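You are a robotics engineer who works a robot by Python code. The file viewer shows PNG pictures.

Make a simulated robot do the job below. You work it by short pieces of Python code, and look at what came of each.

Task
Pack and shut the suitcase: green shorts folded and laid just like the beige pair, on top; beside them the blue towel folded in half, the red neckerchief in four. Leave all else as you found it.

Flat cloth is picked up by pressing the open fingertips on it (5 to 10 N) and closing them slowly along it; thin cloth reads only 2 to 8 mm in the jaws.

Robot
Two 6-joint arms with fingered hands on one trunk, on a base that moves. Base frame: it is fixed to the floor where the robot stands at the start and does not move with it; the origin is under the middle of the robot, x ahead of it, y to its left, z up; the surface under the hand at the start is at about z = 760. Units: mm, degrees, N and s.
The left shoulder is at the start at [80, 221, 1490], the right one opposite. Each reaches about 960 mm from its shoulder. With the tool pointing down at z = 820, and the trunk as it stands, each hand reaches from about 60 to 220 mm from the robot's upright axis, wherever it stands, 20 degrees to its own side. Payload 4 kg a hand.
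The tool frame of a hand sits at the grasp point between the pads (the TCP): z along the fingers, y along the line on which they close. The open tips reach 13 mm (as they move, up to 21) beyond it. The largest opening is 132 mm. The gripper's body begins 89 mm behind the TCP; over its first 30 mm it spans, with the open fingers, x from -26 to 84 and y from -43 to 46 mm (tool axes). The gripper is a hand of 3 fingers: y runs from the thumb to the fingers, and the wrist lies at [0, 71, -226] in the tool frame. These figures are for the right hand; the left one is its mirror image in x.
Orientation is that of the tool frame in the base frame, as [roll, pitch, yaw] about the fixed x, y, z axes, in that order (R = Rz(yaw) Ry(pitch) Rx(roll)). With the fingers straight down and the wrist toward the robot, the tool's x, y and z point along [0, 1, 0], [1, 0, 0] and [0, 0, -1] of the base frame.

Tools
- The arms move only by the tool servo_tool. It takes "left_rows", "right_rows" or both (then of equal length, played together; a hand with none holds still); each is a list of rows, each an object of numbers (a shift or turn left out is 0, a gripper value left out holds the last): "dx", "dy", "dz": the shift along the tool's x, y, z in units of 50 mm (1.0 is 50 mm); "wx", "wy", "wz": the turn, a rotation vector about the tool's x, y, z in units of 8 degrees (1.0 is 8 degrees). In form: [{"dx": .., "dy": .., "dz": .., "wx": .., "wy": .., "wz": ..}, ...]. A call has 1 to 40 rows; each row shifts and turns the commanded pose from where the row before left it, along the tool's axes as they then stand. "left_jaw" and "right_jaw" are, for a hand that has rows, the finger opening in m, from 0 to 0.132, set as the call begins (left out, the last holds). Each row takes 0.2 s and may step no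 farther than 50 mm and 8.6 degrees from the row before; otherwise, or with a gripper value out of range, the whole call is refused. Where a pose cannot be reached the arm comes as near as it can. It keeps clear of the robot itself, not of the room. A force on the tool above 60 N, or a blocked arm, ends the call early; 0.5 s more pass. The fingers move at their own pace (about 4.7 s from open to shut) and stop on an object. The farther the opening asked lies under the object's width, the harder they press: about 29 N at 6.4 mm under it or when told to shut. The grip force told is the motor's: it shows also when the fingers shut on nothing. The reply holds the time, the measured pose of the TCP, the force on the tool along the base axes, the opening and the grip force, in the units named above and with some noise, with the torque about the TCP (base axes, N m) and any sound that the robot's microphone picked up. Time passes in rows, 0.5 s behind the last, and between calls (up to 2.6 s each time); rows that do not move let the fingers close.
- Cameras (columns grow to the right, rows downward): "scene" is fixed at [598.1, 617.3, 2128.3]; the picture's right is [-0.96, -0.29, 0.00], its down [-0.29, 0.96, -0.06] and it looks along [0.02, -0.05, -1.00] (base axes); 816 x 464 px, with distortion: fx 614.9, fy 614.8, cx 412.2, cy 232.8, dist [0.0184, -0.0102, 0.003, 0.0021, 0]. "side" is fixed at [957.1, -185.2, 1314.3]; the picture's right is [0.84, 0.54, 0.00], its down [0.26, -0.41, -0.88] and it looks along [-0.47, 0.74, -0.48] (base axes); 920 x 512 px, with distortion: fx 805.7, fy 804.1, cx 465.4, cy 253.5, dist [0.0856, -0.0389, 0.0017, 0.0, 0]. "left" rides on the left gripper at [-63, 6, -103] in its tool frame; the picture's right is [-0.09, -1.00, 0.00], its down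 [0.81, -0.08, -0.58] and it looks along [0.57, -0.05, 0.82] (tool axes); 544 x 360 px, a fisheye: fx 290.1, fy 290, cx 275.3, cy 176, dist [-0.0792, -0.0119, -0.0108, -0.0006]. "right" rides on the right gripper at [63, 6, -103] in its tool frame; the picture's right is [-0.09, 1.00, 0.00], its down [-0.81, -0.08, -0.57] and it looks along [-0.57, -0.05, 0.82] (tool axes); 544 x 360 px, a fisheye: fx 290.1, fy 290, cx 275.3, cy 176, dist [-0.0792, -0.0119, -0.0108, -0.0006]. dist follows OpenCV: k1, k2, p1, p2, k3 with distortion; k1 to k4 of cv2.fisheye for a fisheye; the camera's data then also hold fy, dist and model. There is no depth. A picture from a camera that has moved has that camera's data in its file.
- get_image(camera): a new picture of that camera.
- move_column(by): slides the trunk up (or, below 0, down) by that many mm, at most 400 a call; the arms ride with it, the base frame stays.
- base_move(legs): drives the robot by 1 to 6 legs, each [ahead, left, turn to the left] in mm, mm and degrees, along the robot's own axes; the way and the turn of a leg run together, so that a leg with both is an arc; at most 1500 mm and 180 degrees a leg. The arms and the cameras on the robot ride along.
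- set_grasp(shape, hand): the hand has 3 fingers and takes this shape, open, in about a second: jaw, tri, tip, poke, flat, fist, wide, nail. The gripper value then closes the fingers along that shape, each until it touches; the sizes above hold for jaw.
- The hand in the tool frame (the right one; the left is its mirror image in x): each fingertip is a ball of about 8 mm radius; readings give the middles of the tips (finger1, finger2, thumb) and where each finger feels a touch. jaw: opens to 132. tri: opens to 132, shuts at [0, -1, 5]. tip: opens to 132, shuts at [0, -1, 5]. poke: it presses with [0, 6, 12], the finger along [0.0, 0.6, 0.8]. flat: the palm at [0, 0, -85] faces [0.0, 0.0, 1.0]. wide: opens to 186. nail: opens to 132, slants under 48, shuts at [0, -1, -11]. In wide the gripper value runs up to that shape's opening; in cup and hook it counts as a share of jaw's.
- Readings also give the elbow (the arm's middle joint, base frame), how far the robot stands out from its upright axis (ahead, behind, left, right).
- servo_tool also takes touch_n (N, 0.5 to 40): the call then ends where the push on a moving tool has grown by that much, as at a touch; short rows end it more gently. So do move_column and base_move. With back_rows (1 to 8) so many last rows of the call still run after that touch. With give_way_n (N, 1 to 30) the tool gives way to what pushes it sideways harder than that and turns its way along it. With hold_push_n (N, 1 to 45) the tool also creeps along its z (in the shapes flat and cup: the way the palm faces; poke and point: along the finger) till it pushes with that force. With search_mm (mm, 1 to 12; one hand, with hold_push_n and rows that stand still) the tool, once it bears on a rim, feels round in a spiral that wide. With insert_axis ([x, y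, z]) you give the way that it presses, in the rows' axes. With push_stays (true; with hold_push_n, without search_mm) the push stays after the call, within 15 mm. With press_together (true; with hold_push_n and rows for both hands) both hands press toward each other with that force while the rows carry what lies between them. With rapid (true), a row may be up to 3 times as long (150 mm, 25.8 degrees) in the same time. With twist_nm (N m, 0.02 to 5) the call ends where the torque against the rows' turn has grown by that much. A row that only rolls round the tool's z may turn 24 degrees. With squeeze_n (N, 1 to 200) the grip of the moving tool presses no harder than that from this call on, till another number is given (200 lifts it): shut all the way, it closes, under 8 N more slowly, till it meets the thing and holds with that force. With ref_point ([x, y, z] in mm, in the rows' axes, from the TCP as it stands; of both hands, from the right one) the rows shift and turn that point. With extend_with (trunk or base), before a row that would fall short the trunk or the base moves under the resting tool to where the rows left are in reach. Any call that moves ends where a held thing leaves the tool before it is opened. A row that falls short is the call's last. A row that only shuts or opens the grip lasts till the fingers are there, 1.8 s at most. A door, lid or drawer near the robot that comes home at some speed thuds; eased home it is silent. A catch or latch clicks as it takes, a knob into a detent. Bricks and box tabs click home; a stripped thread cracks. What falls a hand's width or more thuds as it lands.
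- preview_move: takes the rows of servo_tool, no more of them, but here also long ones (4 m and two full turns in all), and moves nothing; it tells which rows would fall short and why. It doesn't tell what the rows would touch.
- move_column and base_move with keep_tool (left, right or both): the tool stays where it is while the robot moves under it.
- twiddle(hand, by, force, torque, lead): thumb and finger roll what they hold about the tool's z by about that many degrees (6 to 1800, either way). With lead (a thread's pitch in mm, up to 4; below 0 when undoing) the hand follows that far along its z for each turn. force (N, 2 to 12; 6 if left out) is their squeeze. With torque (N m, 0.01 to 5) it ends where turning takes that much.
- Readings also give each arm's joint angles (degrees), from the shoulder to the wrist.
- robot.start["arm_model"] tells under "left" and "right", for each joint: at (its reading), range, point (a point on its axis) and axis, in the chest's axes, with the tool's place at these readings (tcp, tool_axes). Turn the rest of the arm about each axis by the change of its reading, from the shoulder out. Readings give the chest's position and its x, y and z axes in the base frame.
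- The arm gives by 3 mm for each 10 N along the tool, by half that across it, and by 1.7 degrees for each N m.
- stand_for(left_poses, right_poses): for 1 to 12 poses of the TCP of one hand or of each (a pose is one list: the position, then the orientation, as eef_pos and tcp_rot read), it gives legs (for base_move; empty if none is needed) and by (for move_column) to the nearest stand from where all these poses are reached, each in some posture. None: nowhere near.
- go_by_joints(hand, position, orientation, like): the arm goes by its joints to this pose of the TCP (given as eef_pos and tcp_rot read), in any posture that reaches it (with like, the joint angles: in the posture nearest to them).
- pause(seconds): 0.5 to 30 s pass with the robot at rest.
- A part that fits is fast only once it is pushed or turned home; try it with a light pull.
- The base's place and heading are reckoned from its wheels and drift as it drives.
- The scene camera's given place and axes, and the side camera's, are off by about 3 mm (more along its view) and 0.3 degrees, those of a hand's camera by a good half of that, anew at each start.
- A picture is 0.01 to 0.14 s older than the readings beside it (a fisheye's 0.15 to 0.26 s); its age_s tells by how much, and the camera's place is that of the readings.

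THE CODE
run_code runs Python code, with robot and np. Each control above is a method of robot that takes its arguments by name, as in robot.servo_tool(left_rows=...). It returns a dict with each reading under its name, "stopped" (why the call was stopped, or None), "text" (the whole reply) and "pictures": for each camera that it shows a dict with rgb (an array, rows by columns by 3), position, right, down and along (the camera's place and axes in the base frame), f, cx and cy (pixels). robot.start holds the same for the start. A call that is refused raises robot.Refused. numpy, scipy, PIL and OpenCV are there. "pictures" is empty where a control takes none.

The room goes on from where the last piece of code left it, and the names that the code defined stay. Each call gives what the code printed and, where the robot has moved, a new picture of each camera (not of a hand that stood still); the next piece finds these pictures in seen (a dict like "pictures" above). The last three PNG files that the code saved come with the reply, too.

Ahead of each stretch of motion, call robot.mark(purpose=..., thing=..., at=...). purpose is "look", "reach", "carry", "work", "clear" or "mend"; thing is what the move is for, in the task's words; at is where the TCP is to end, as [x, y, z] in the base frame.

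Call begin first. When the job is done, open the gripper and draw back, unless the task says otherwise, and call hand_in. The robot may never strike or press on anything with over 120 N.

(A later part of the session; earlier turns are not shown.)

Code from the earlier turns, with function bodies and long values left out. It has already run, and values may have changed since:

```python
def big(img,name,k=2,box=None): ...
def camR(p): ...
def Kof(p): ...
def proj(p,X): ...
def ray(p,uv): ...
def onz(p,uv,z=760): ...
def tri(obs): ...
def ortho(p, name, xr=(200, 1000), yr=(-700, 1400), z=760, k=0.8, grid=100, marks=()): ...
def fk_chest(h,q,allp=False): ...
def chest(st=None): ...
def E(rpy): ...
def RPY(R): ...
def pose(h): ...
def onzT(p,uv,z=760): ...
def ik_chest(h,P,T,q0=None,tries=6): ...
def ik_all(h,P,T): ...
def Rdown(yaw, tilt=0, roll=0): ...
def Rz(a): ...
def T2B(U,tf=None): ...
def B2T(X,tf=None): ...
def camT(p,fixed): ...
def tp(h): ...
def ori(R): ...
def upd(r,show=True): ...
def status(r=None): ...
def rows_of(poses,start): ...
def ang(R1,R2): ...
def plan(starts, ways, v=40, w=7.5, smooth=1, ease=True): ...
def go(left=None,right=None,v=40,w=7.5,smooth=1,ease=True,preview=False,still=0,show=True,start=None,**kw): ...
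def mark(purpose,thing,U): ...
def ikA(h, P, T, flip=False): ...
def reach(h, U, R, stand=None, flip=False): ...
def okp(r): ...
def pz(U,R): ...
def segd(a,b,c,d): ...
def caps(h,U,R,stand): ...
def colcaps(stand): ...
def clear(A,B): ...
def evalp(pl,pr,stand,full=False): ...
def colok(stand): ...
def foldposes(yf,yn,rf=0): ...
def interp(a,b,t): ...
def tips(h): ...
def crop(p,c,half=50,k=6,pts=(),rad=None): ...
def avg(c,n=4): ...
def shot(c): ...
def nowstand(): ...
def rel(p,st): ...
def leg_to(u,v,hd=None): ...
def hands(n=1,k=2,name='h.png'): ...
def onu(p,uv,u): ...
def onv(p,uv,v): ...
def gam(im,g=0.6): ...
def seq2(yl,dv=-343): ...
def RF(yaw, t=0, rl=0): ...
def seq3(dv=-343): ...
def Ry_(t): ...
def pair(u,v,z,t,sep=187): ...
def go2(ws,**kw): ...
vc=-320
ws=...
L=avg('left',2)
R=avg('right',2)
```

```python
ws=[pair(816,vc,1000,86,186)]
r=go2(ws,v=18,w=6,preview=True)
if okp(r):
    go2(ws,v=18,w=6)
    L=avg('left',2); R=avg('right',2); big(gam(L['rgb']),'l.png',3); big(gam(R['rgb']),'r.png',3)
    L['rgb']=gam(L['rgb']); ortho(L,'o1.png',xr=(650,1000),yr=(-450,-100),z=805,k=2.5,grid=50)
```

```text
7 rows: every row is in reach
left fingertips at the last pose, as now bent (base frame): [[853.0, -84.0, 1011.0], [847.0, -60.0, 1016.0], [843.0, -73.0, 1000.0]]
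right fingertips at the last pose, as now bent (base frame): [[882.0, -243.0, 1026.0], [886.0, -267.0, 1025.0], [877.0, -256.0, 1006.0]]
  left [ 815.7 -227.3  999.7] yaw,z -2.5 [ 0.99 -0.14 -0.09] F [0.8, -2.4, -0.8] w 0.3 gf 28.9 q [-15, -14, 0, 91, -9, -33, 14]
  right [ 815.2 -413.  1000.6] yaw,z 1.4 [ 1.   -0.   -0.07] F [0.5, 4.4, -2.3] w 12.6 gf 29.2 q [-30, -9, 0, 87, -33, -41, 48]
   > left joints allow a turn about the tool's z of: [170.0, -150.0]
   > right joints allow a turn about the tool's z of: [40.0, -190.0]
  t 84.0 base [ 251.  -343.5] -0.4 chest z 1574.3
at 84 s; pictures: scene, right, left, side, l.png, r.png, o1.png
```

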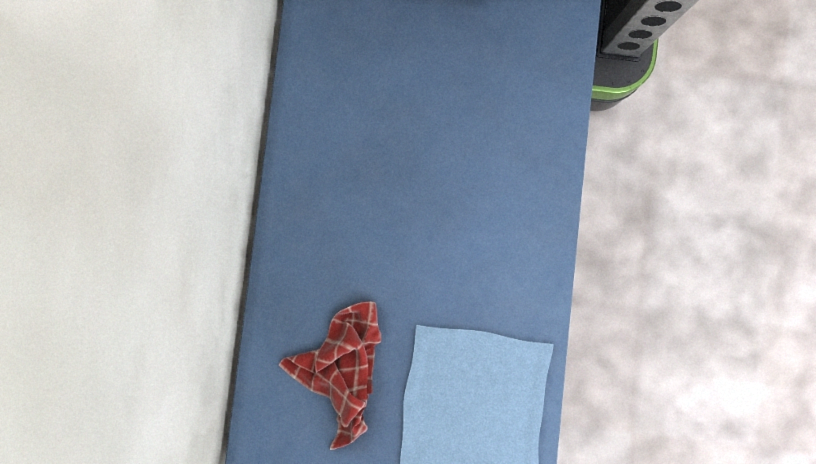

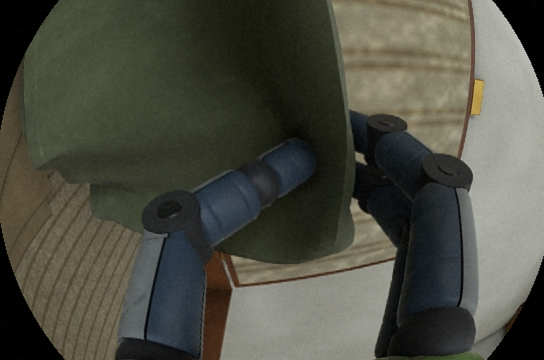

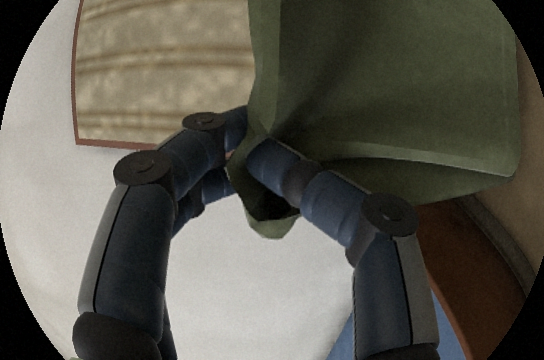

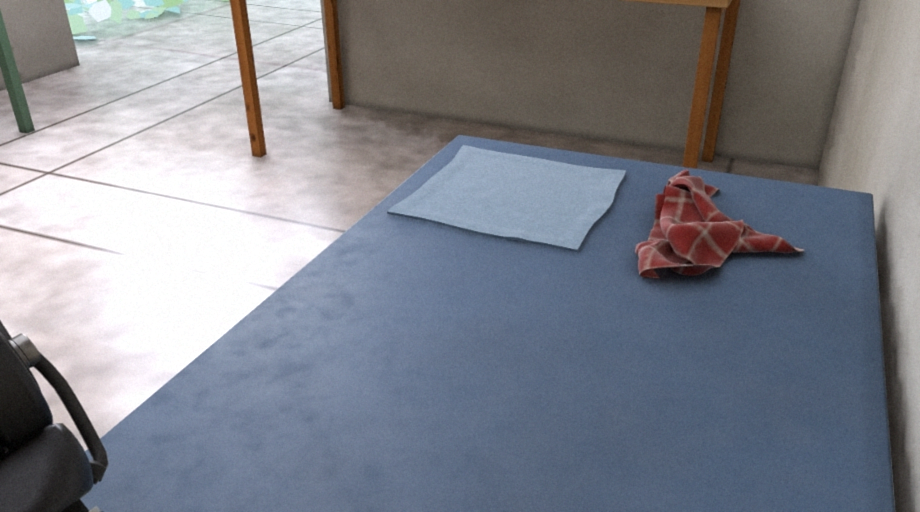

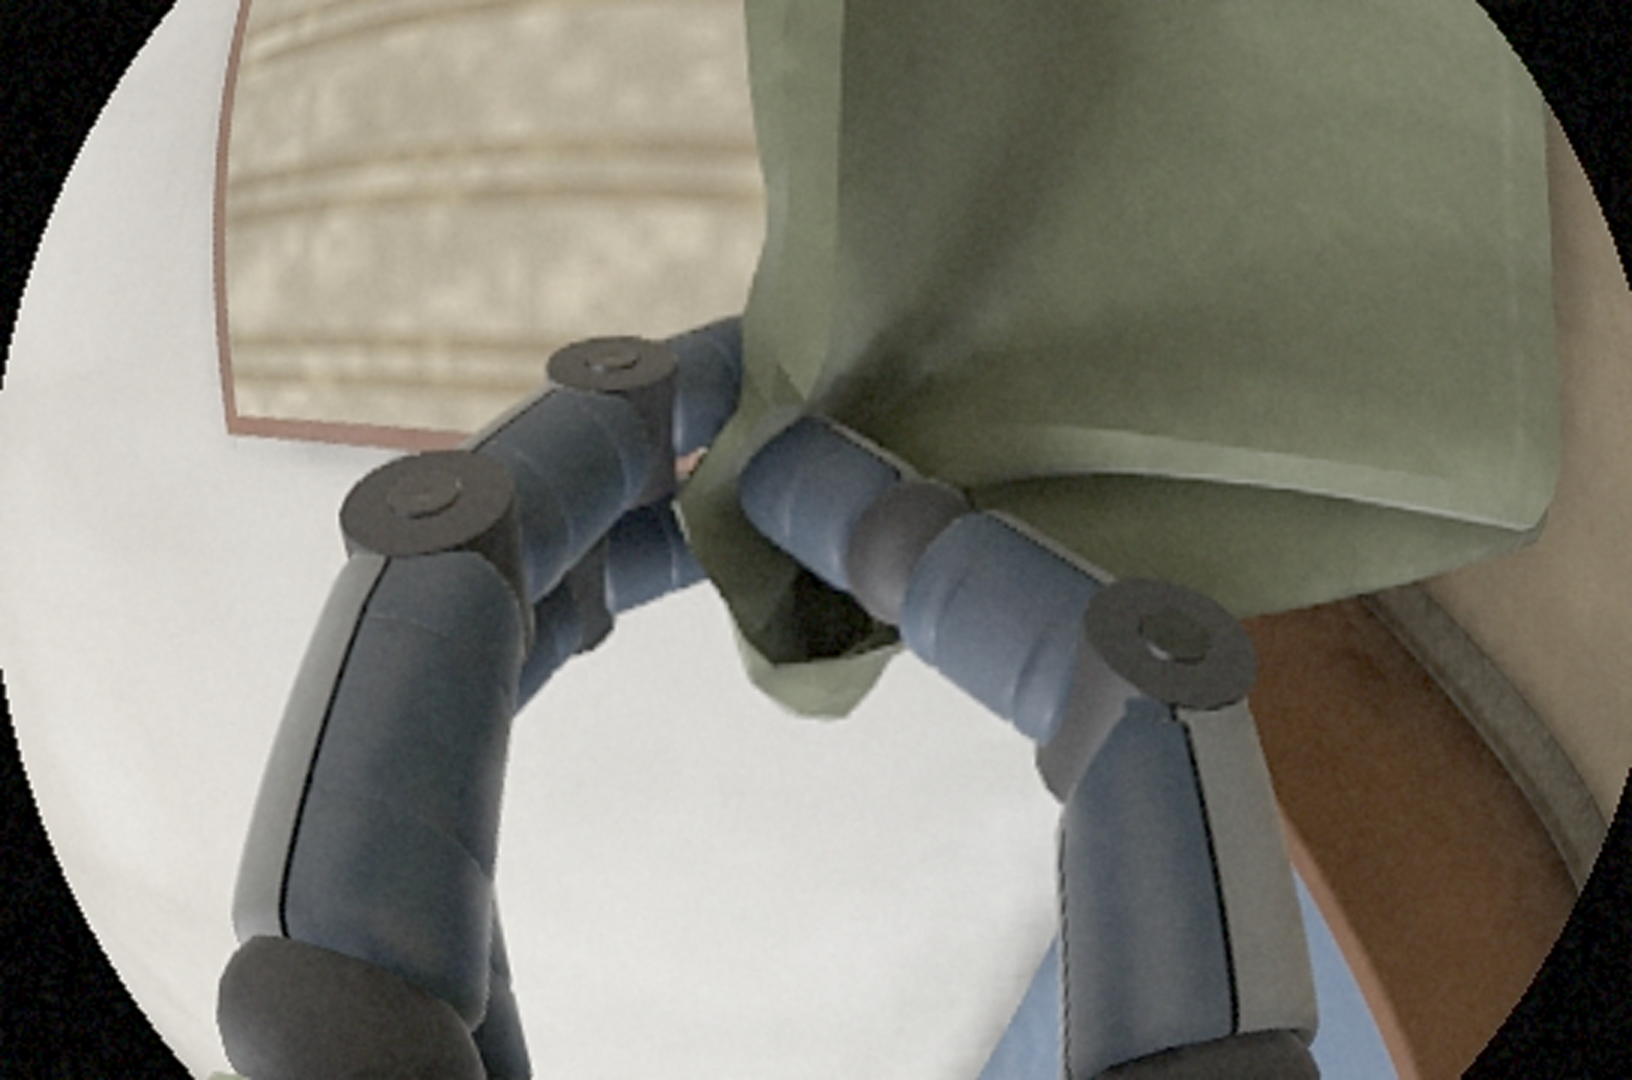

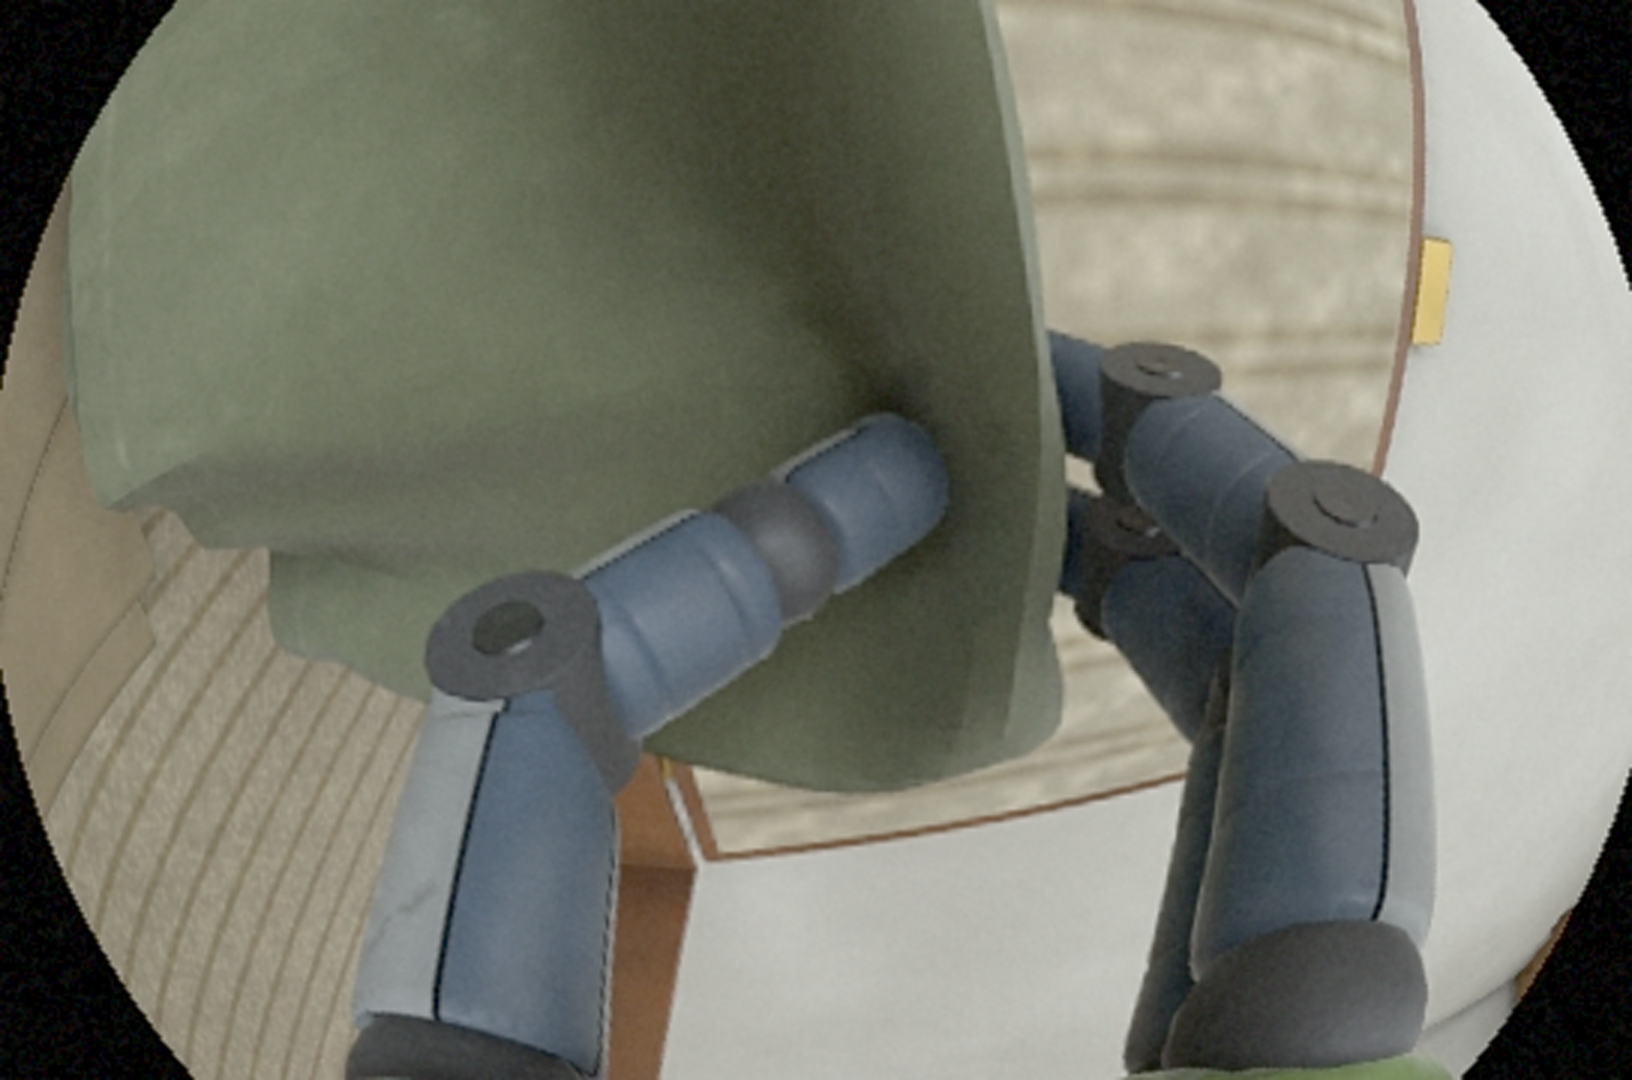

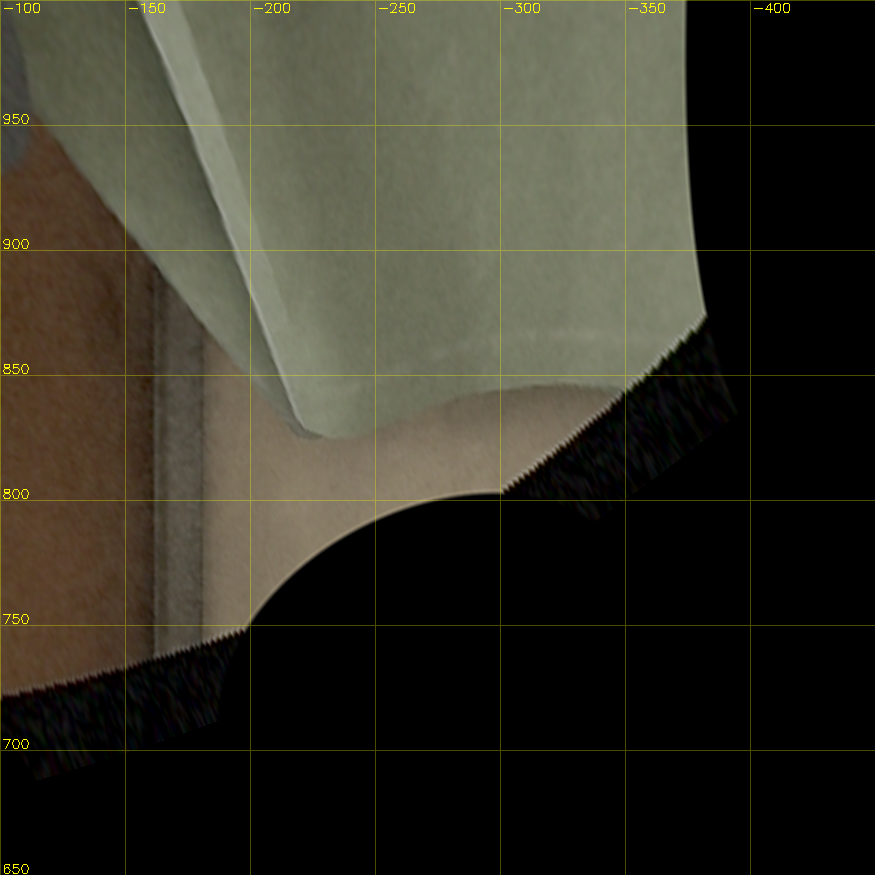

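```python
mark('carry','green shorts, onto the beige pair',(680,-227,816))
ws=[pair(803,vc,972,86,185),pair(765,vc,956,85,185),pair(738,vc,938,78,185)]
go2(ws,v=16,w=5)
L=avg('left',2); R=avg('right',2); big(gam(L['rgb']),'l.png',3); big(gam(R['rgb']),'r.png',3)
L['rgb']=gam(L['rgb']); ortho(L,'o1.png',xr=(650,1000),yr=(-450,-100),z=787,k=2.5,grid=50)
```

```text
left [ 738.4 -227.1  937.5] yaw,z -0.7 [ 0.97 -0.14 -0.21] F [0.8, -2.3, -0.6] w 0.3 gf 28.9 q [-20, -20, 0, 90, -12, -33, 21]
  right [ 737.8 -412.7  937.7] yaw,z -1.2 [ 0.98 -0.   -0.2 ] F [1.1, 4.2, -1.6] w 12.6 gf 29.0 q [-37, -15, 0, 86, -33, -43, 56]
   > left joints allow a turn about the tool's z of: [180.0, -140.0]
   > right joints allow a turn about the tool's z of: [40.0, -200.0]
  t 87.5 base [ 251.  -343.5] -0.4 chest z 1574.3
at 88 s; pictures: scene, right, left, side, l.png, r.png, o1.png
```

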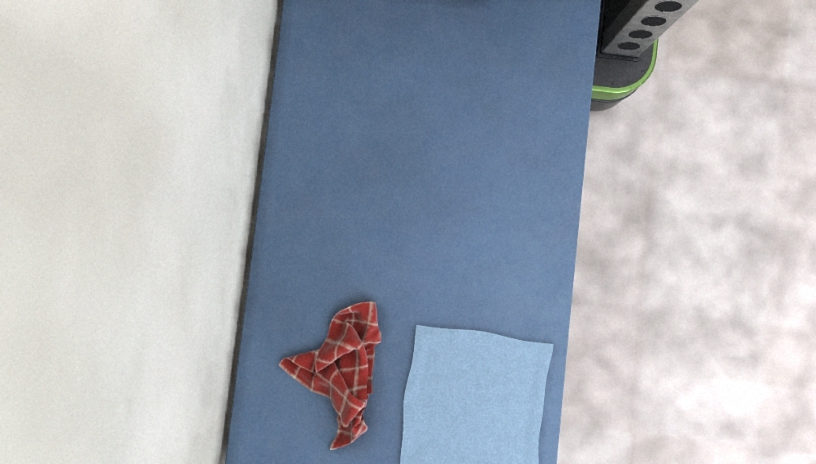

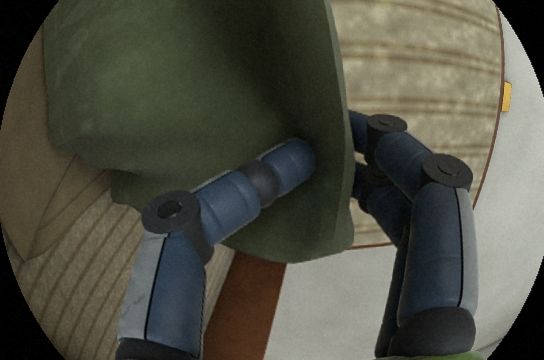

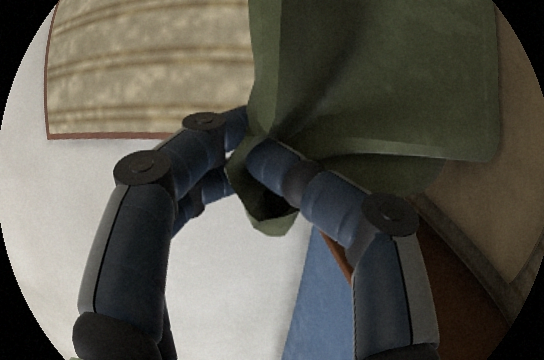

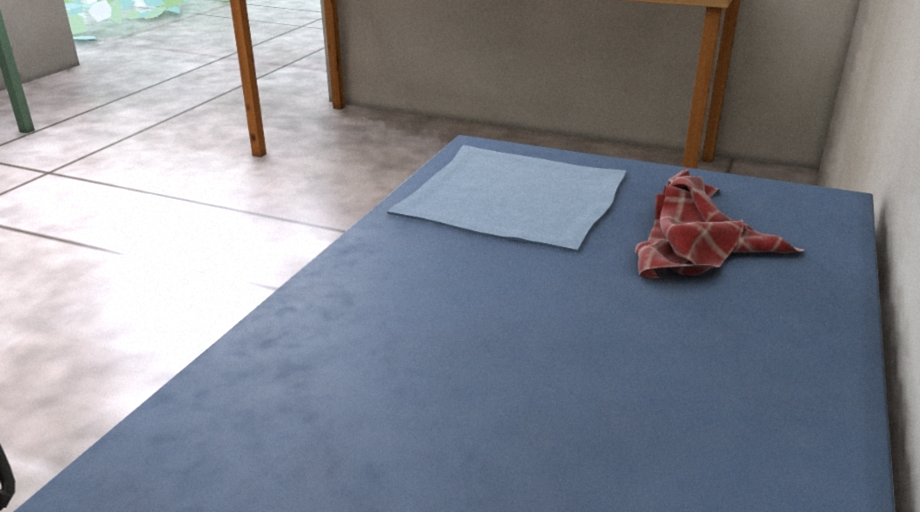

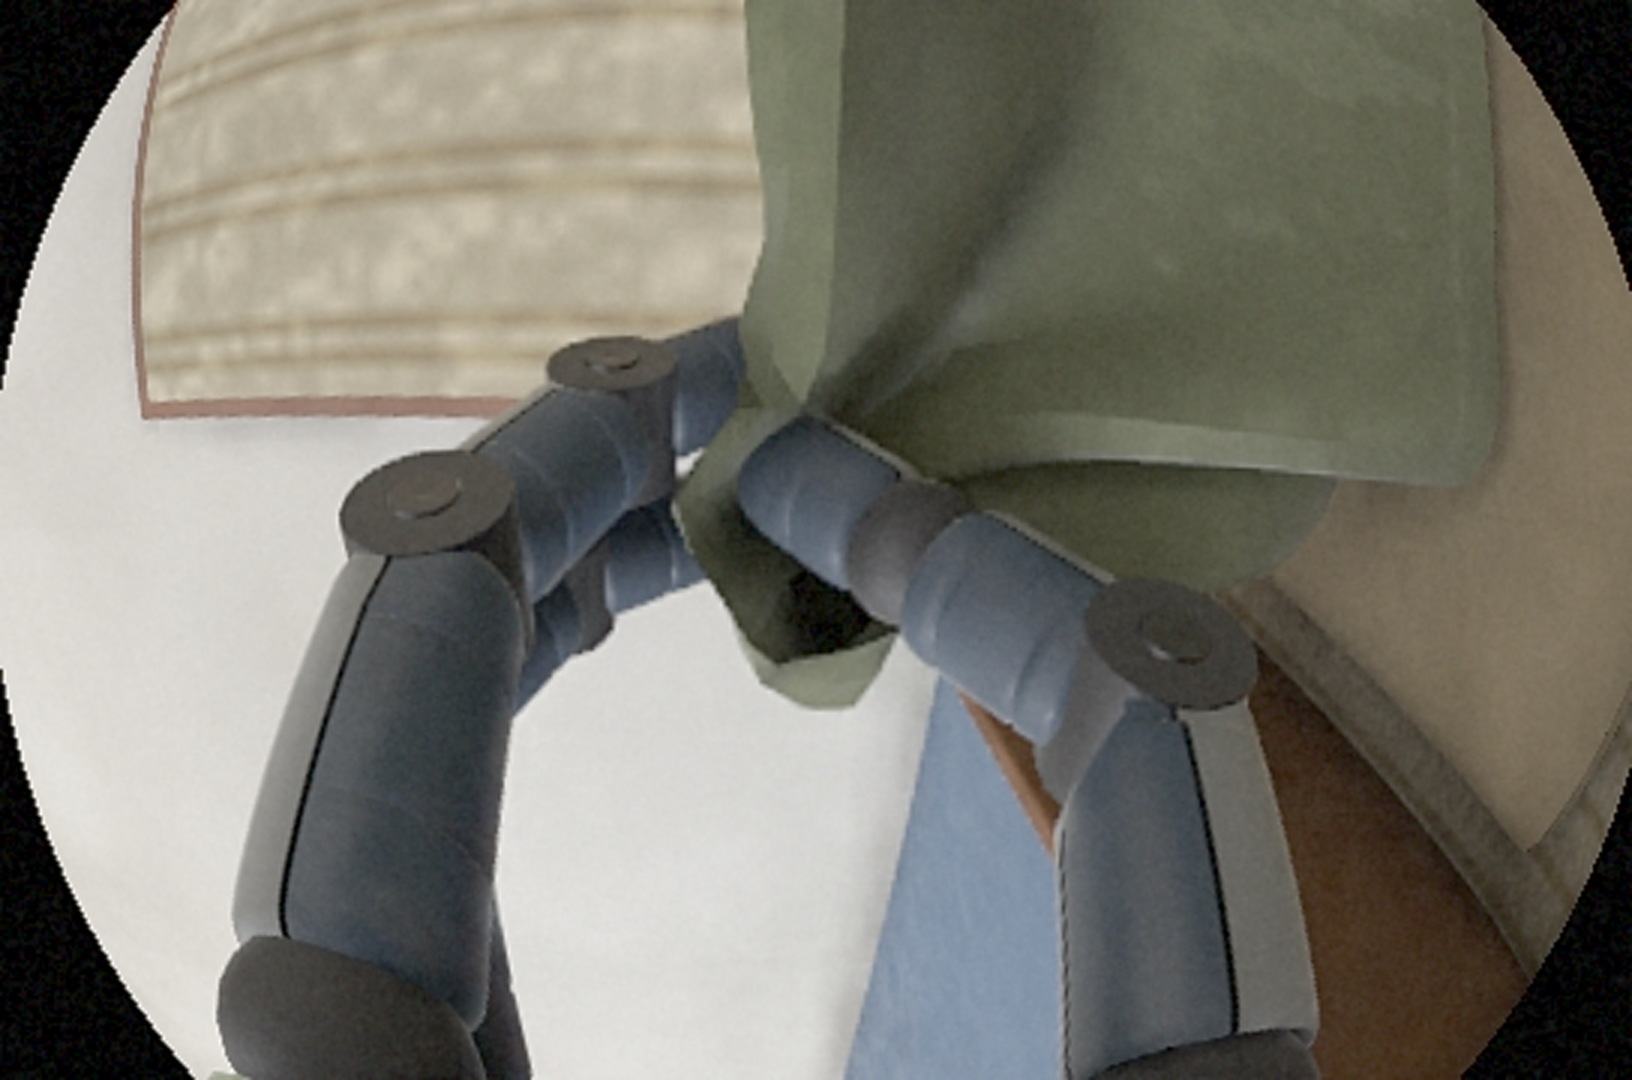

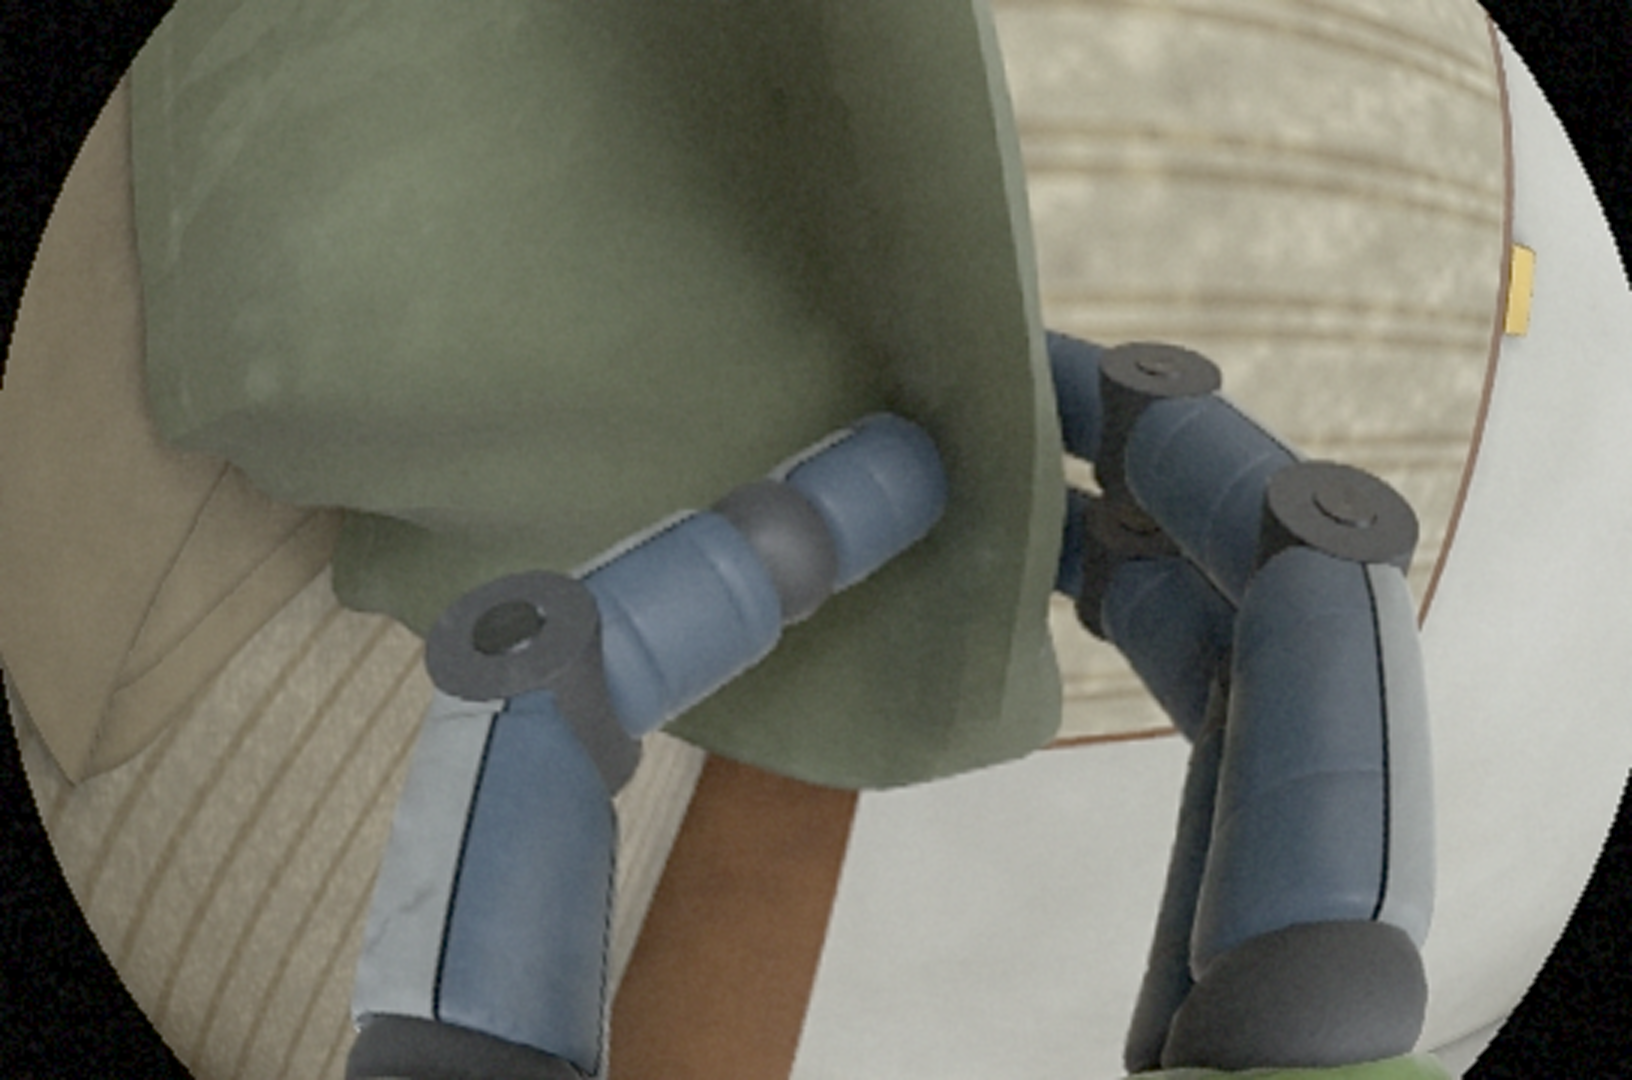

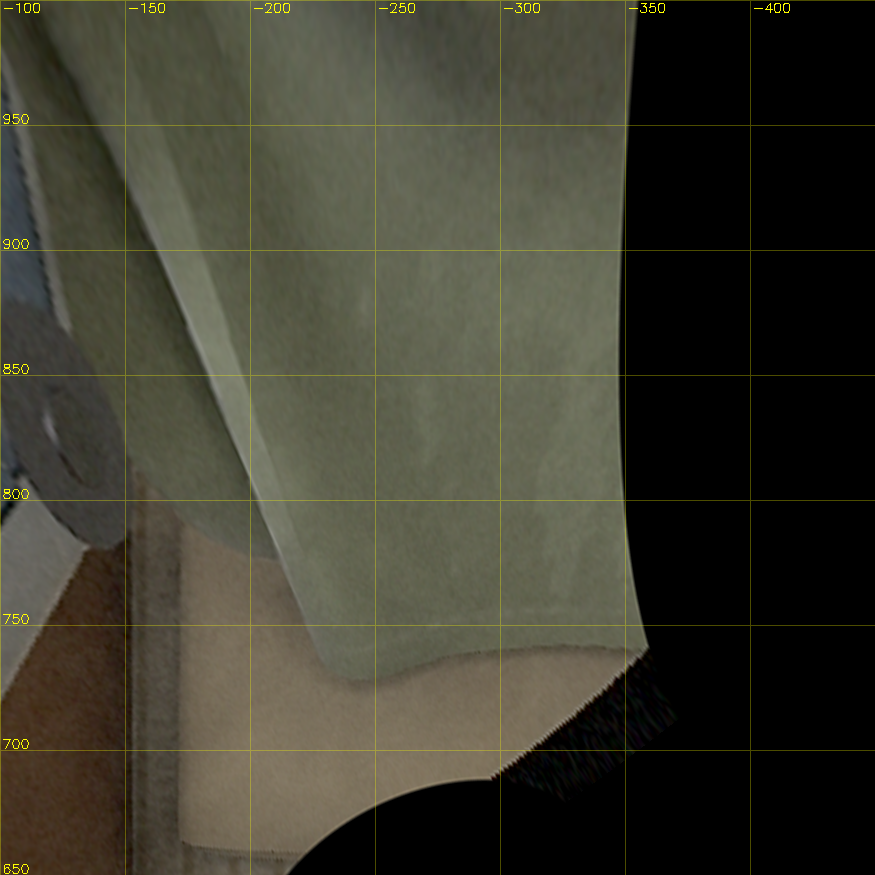

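```python
mark('mend','green shorts, land the outer hem farther back',(828,-227,926))
ws=[pair(800,vc,985,86,185),pair(872,vc,990,88,185),pair(858,vc,960,88,185),pair(830,vc,926,88,185)]
r=go2(ws,v=18,w=5,preview=True)
if okp(r):
    go2(ws,v=18,w=5,smooth=0.8)
    L=avg('left',2); R=avg('right',2); big(gam(L['rgb']),'l.png',3); big(gam(R['rgb']),'r.png',3)
    L['rgb']=gam(L['rgb']); ortho(L,'o1.png',xr=(650,1000),yr=(-450,-100),z=787,k=2.5,grid=50)
```

```text
14 rows: every row is in reach
left fingertips at the last pose, as now bent (base frame): [[867.0, -82.0, 937.0], [860.0, -58.0, 942.0], [857.0, -70.0, 928.0]]
right fingertips at the last pose, as now bent (base frame): [[895.0, -239.0, 951.0], [900.0, -263.0, 951.0], [890.0, -253.0, 932.0]]
  left [ 829.7 -226.8  925.4] yaw,z -2.6 [ 0.99 -0.14 -0.06] F [0.3, -1.8, -0.6] w 0.3 gf 28.8 q [-15, -6, 0, 69, -18, -17, 22]
  right [ 830.5 -412.3  925.8] yaw,z 0.1 [ 1.    0.   -0.04] F [1.0, 3.9, -1.8] w 12.6 gf 29.5 q [-29, -1, 0, 64, -51, -27, 67]
   > left joints allow a turn about the tool's z of: [100.0, 0.0]
   > right joints allow a turn about the tool's z of: [20.0, -80.0]
  t 91.1 base [ 251.  -343.5] -0.4 chest z 1574.3
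at 91 s; pictures: scene, right, left, side, l.png, r.png, o1.png
```

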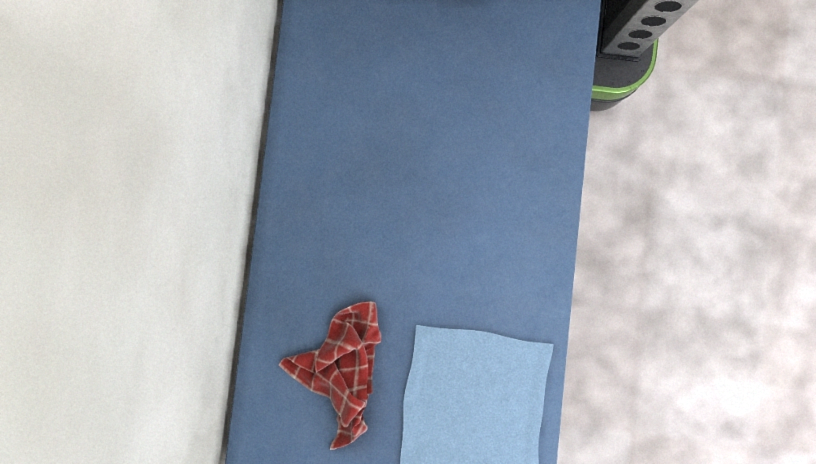

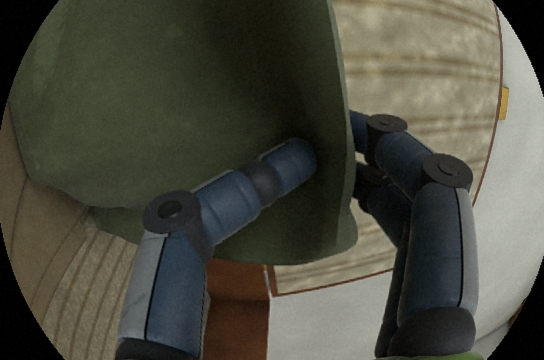

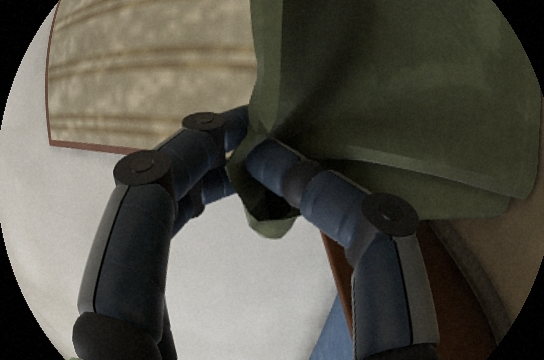

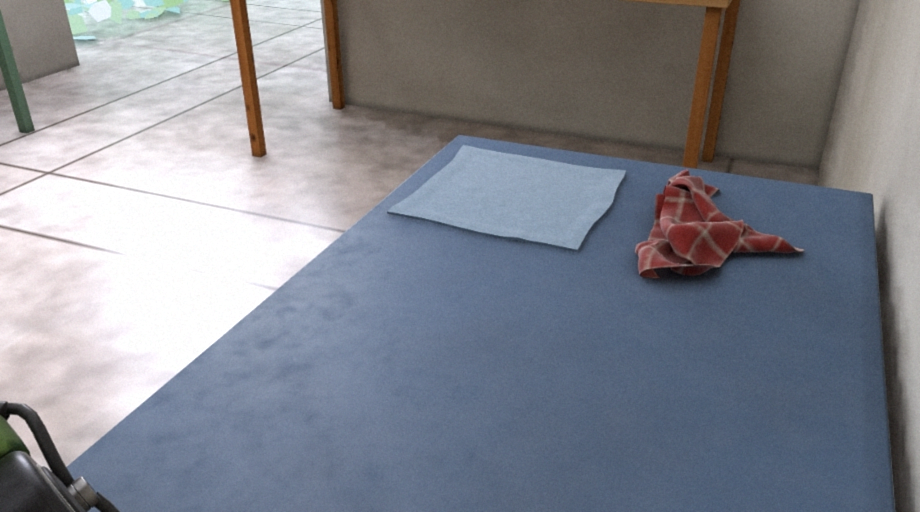

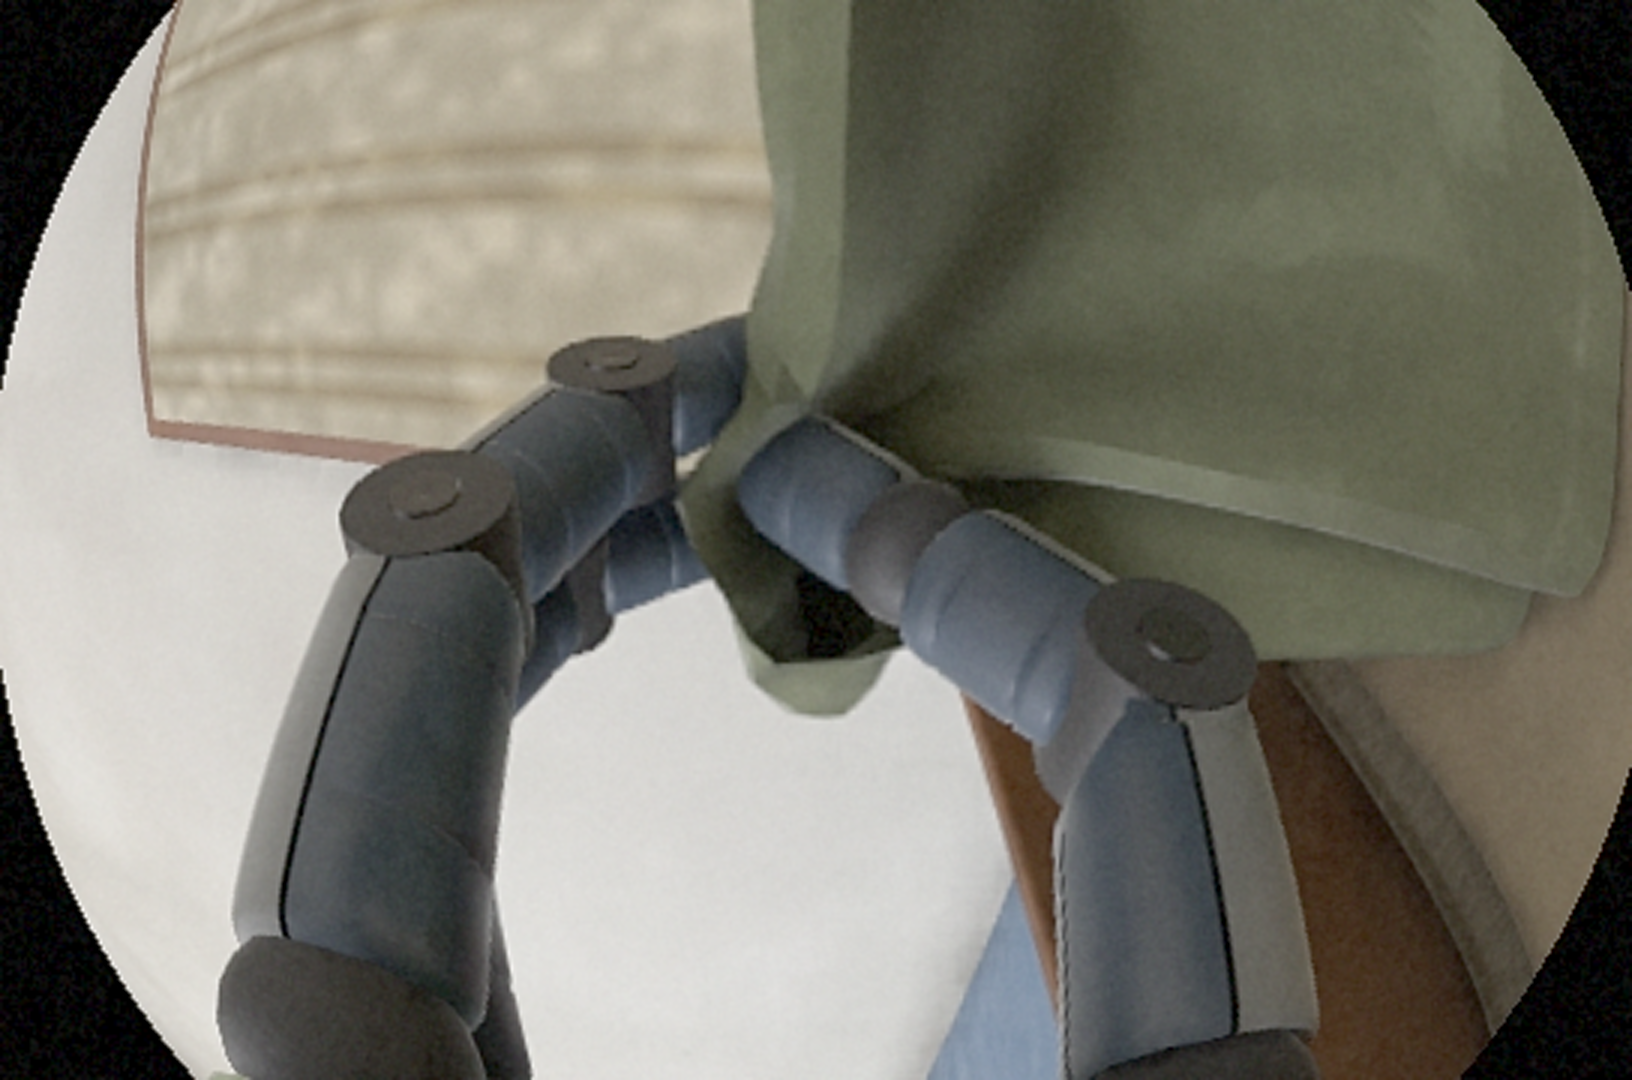

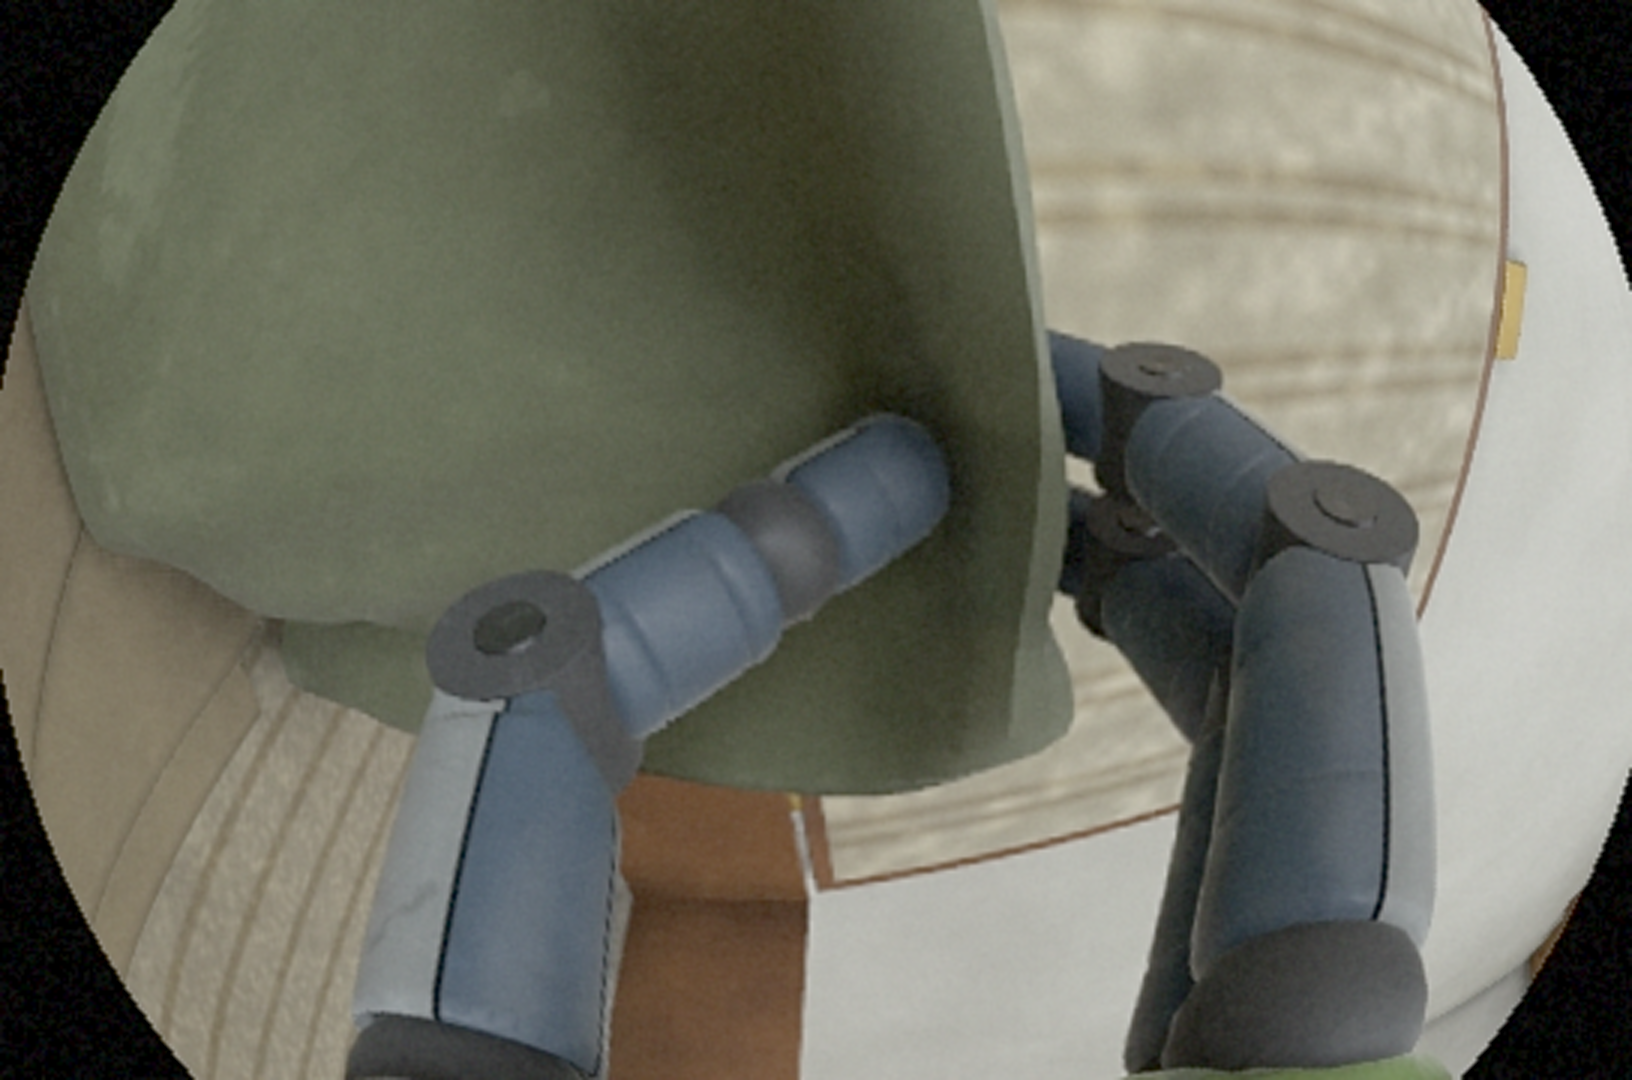

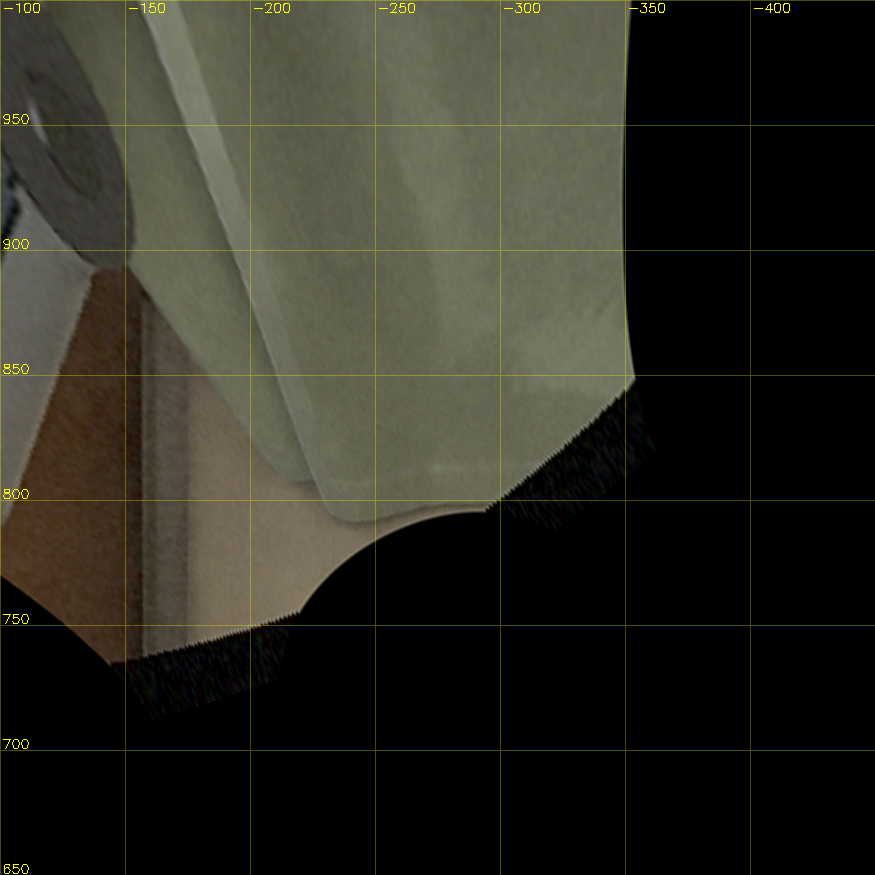

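```python
mark('carry','green shorts, onto the beige pair',(680,-227,816))
ws=[pair(790,vc,920,86,185),pair(745,vc,914,77,185),pair(712,vc,893,56,185)]
go2(ws,v=16,w=5)
L=avg('left',2); R=avg('right',2); big(gam(L['rgb']),'l.png',3); big(gam(R['rgb']),'r.png',3)
L['rgb']=gam(L['rgb']); ortho(L,'o1.png',xr=(560,1000),yr=(-450,-100),z=787,k=2.5,grid=50)
```

```text
left [ 712.2 -228.2  893.1] yaw,z 0.3 [ 0.81 -0.14 -0.57] F [0.8, -1.1, -0.5] w 0.3 gf 29.4 q [-18, -17, 0, 92, 2, -59, 11]
  right [ 711.8 -412.1  893.1] yaw,z 0.1 [ 0.83 -0.   -0.56] F [0.8, 2.5, -0.9] w 11.5 gf 28.7 q [-34, -13, 0, 88, -10, -62, 37]
   > left joints allow a turn about the tool's z of: [180.0, -150.0]
   > right joints allow a turn about the tool's z of: [90.0, -220.0]
  t 93.9 base [ 251.  -343.5] -0.4 chest z 1574.3
at 94 s; pictures: scene, right, left, side, l.png, r.png, o1.png
```

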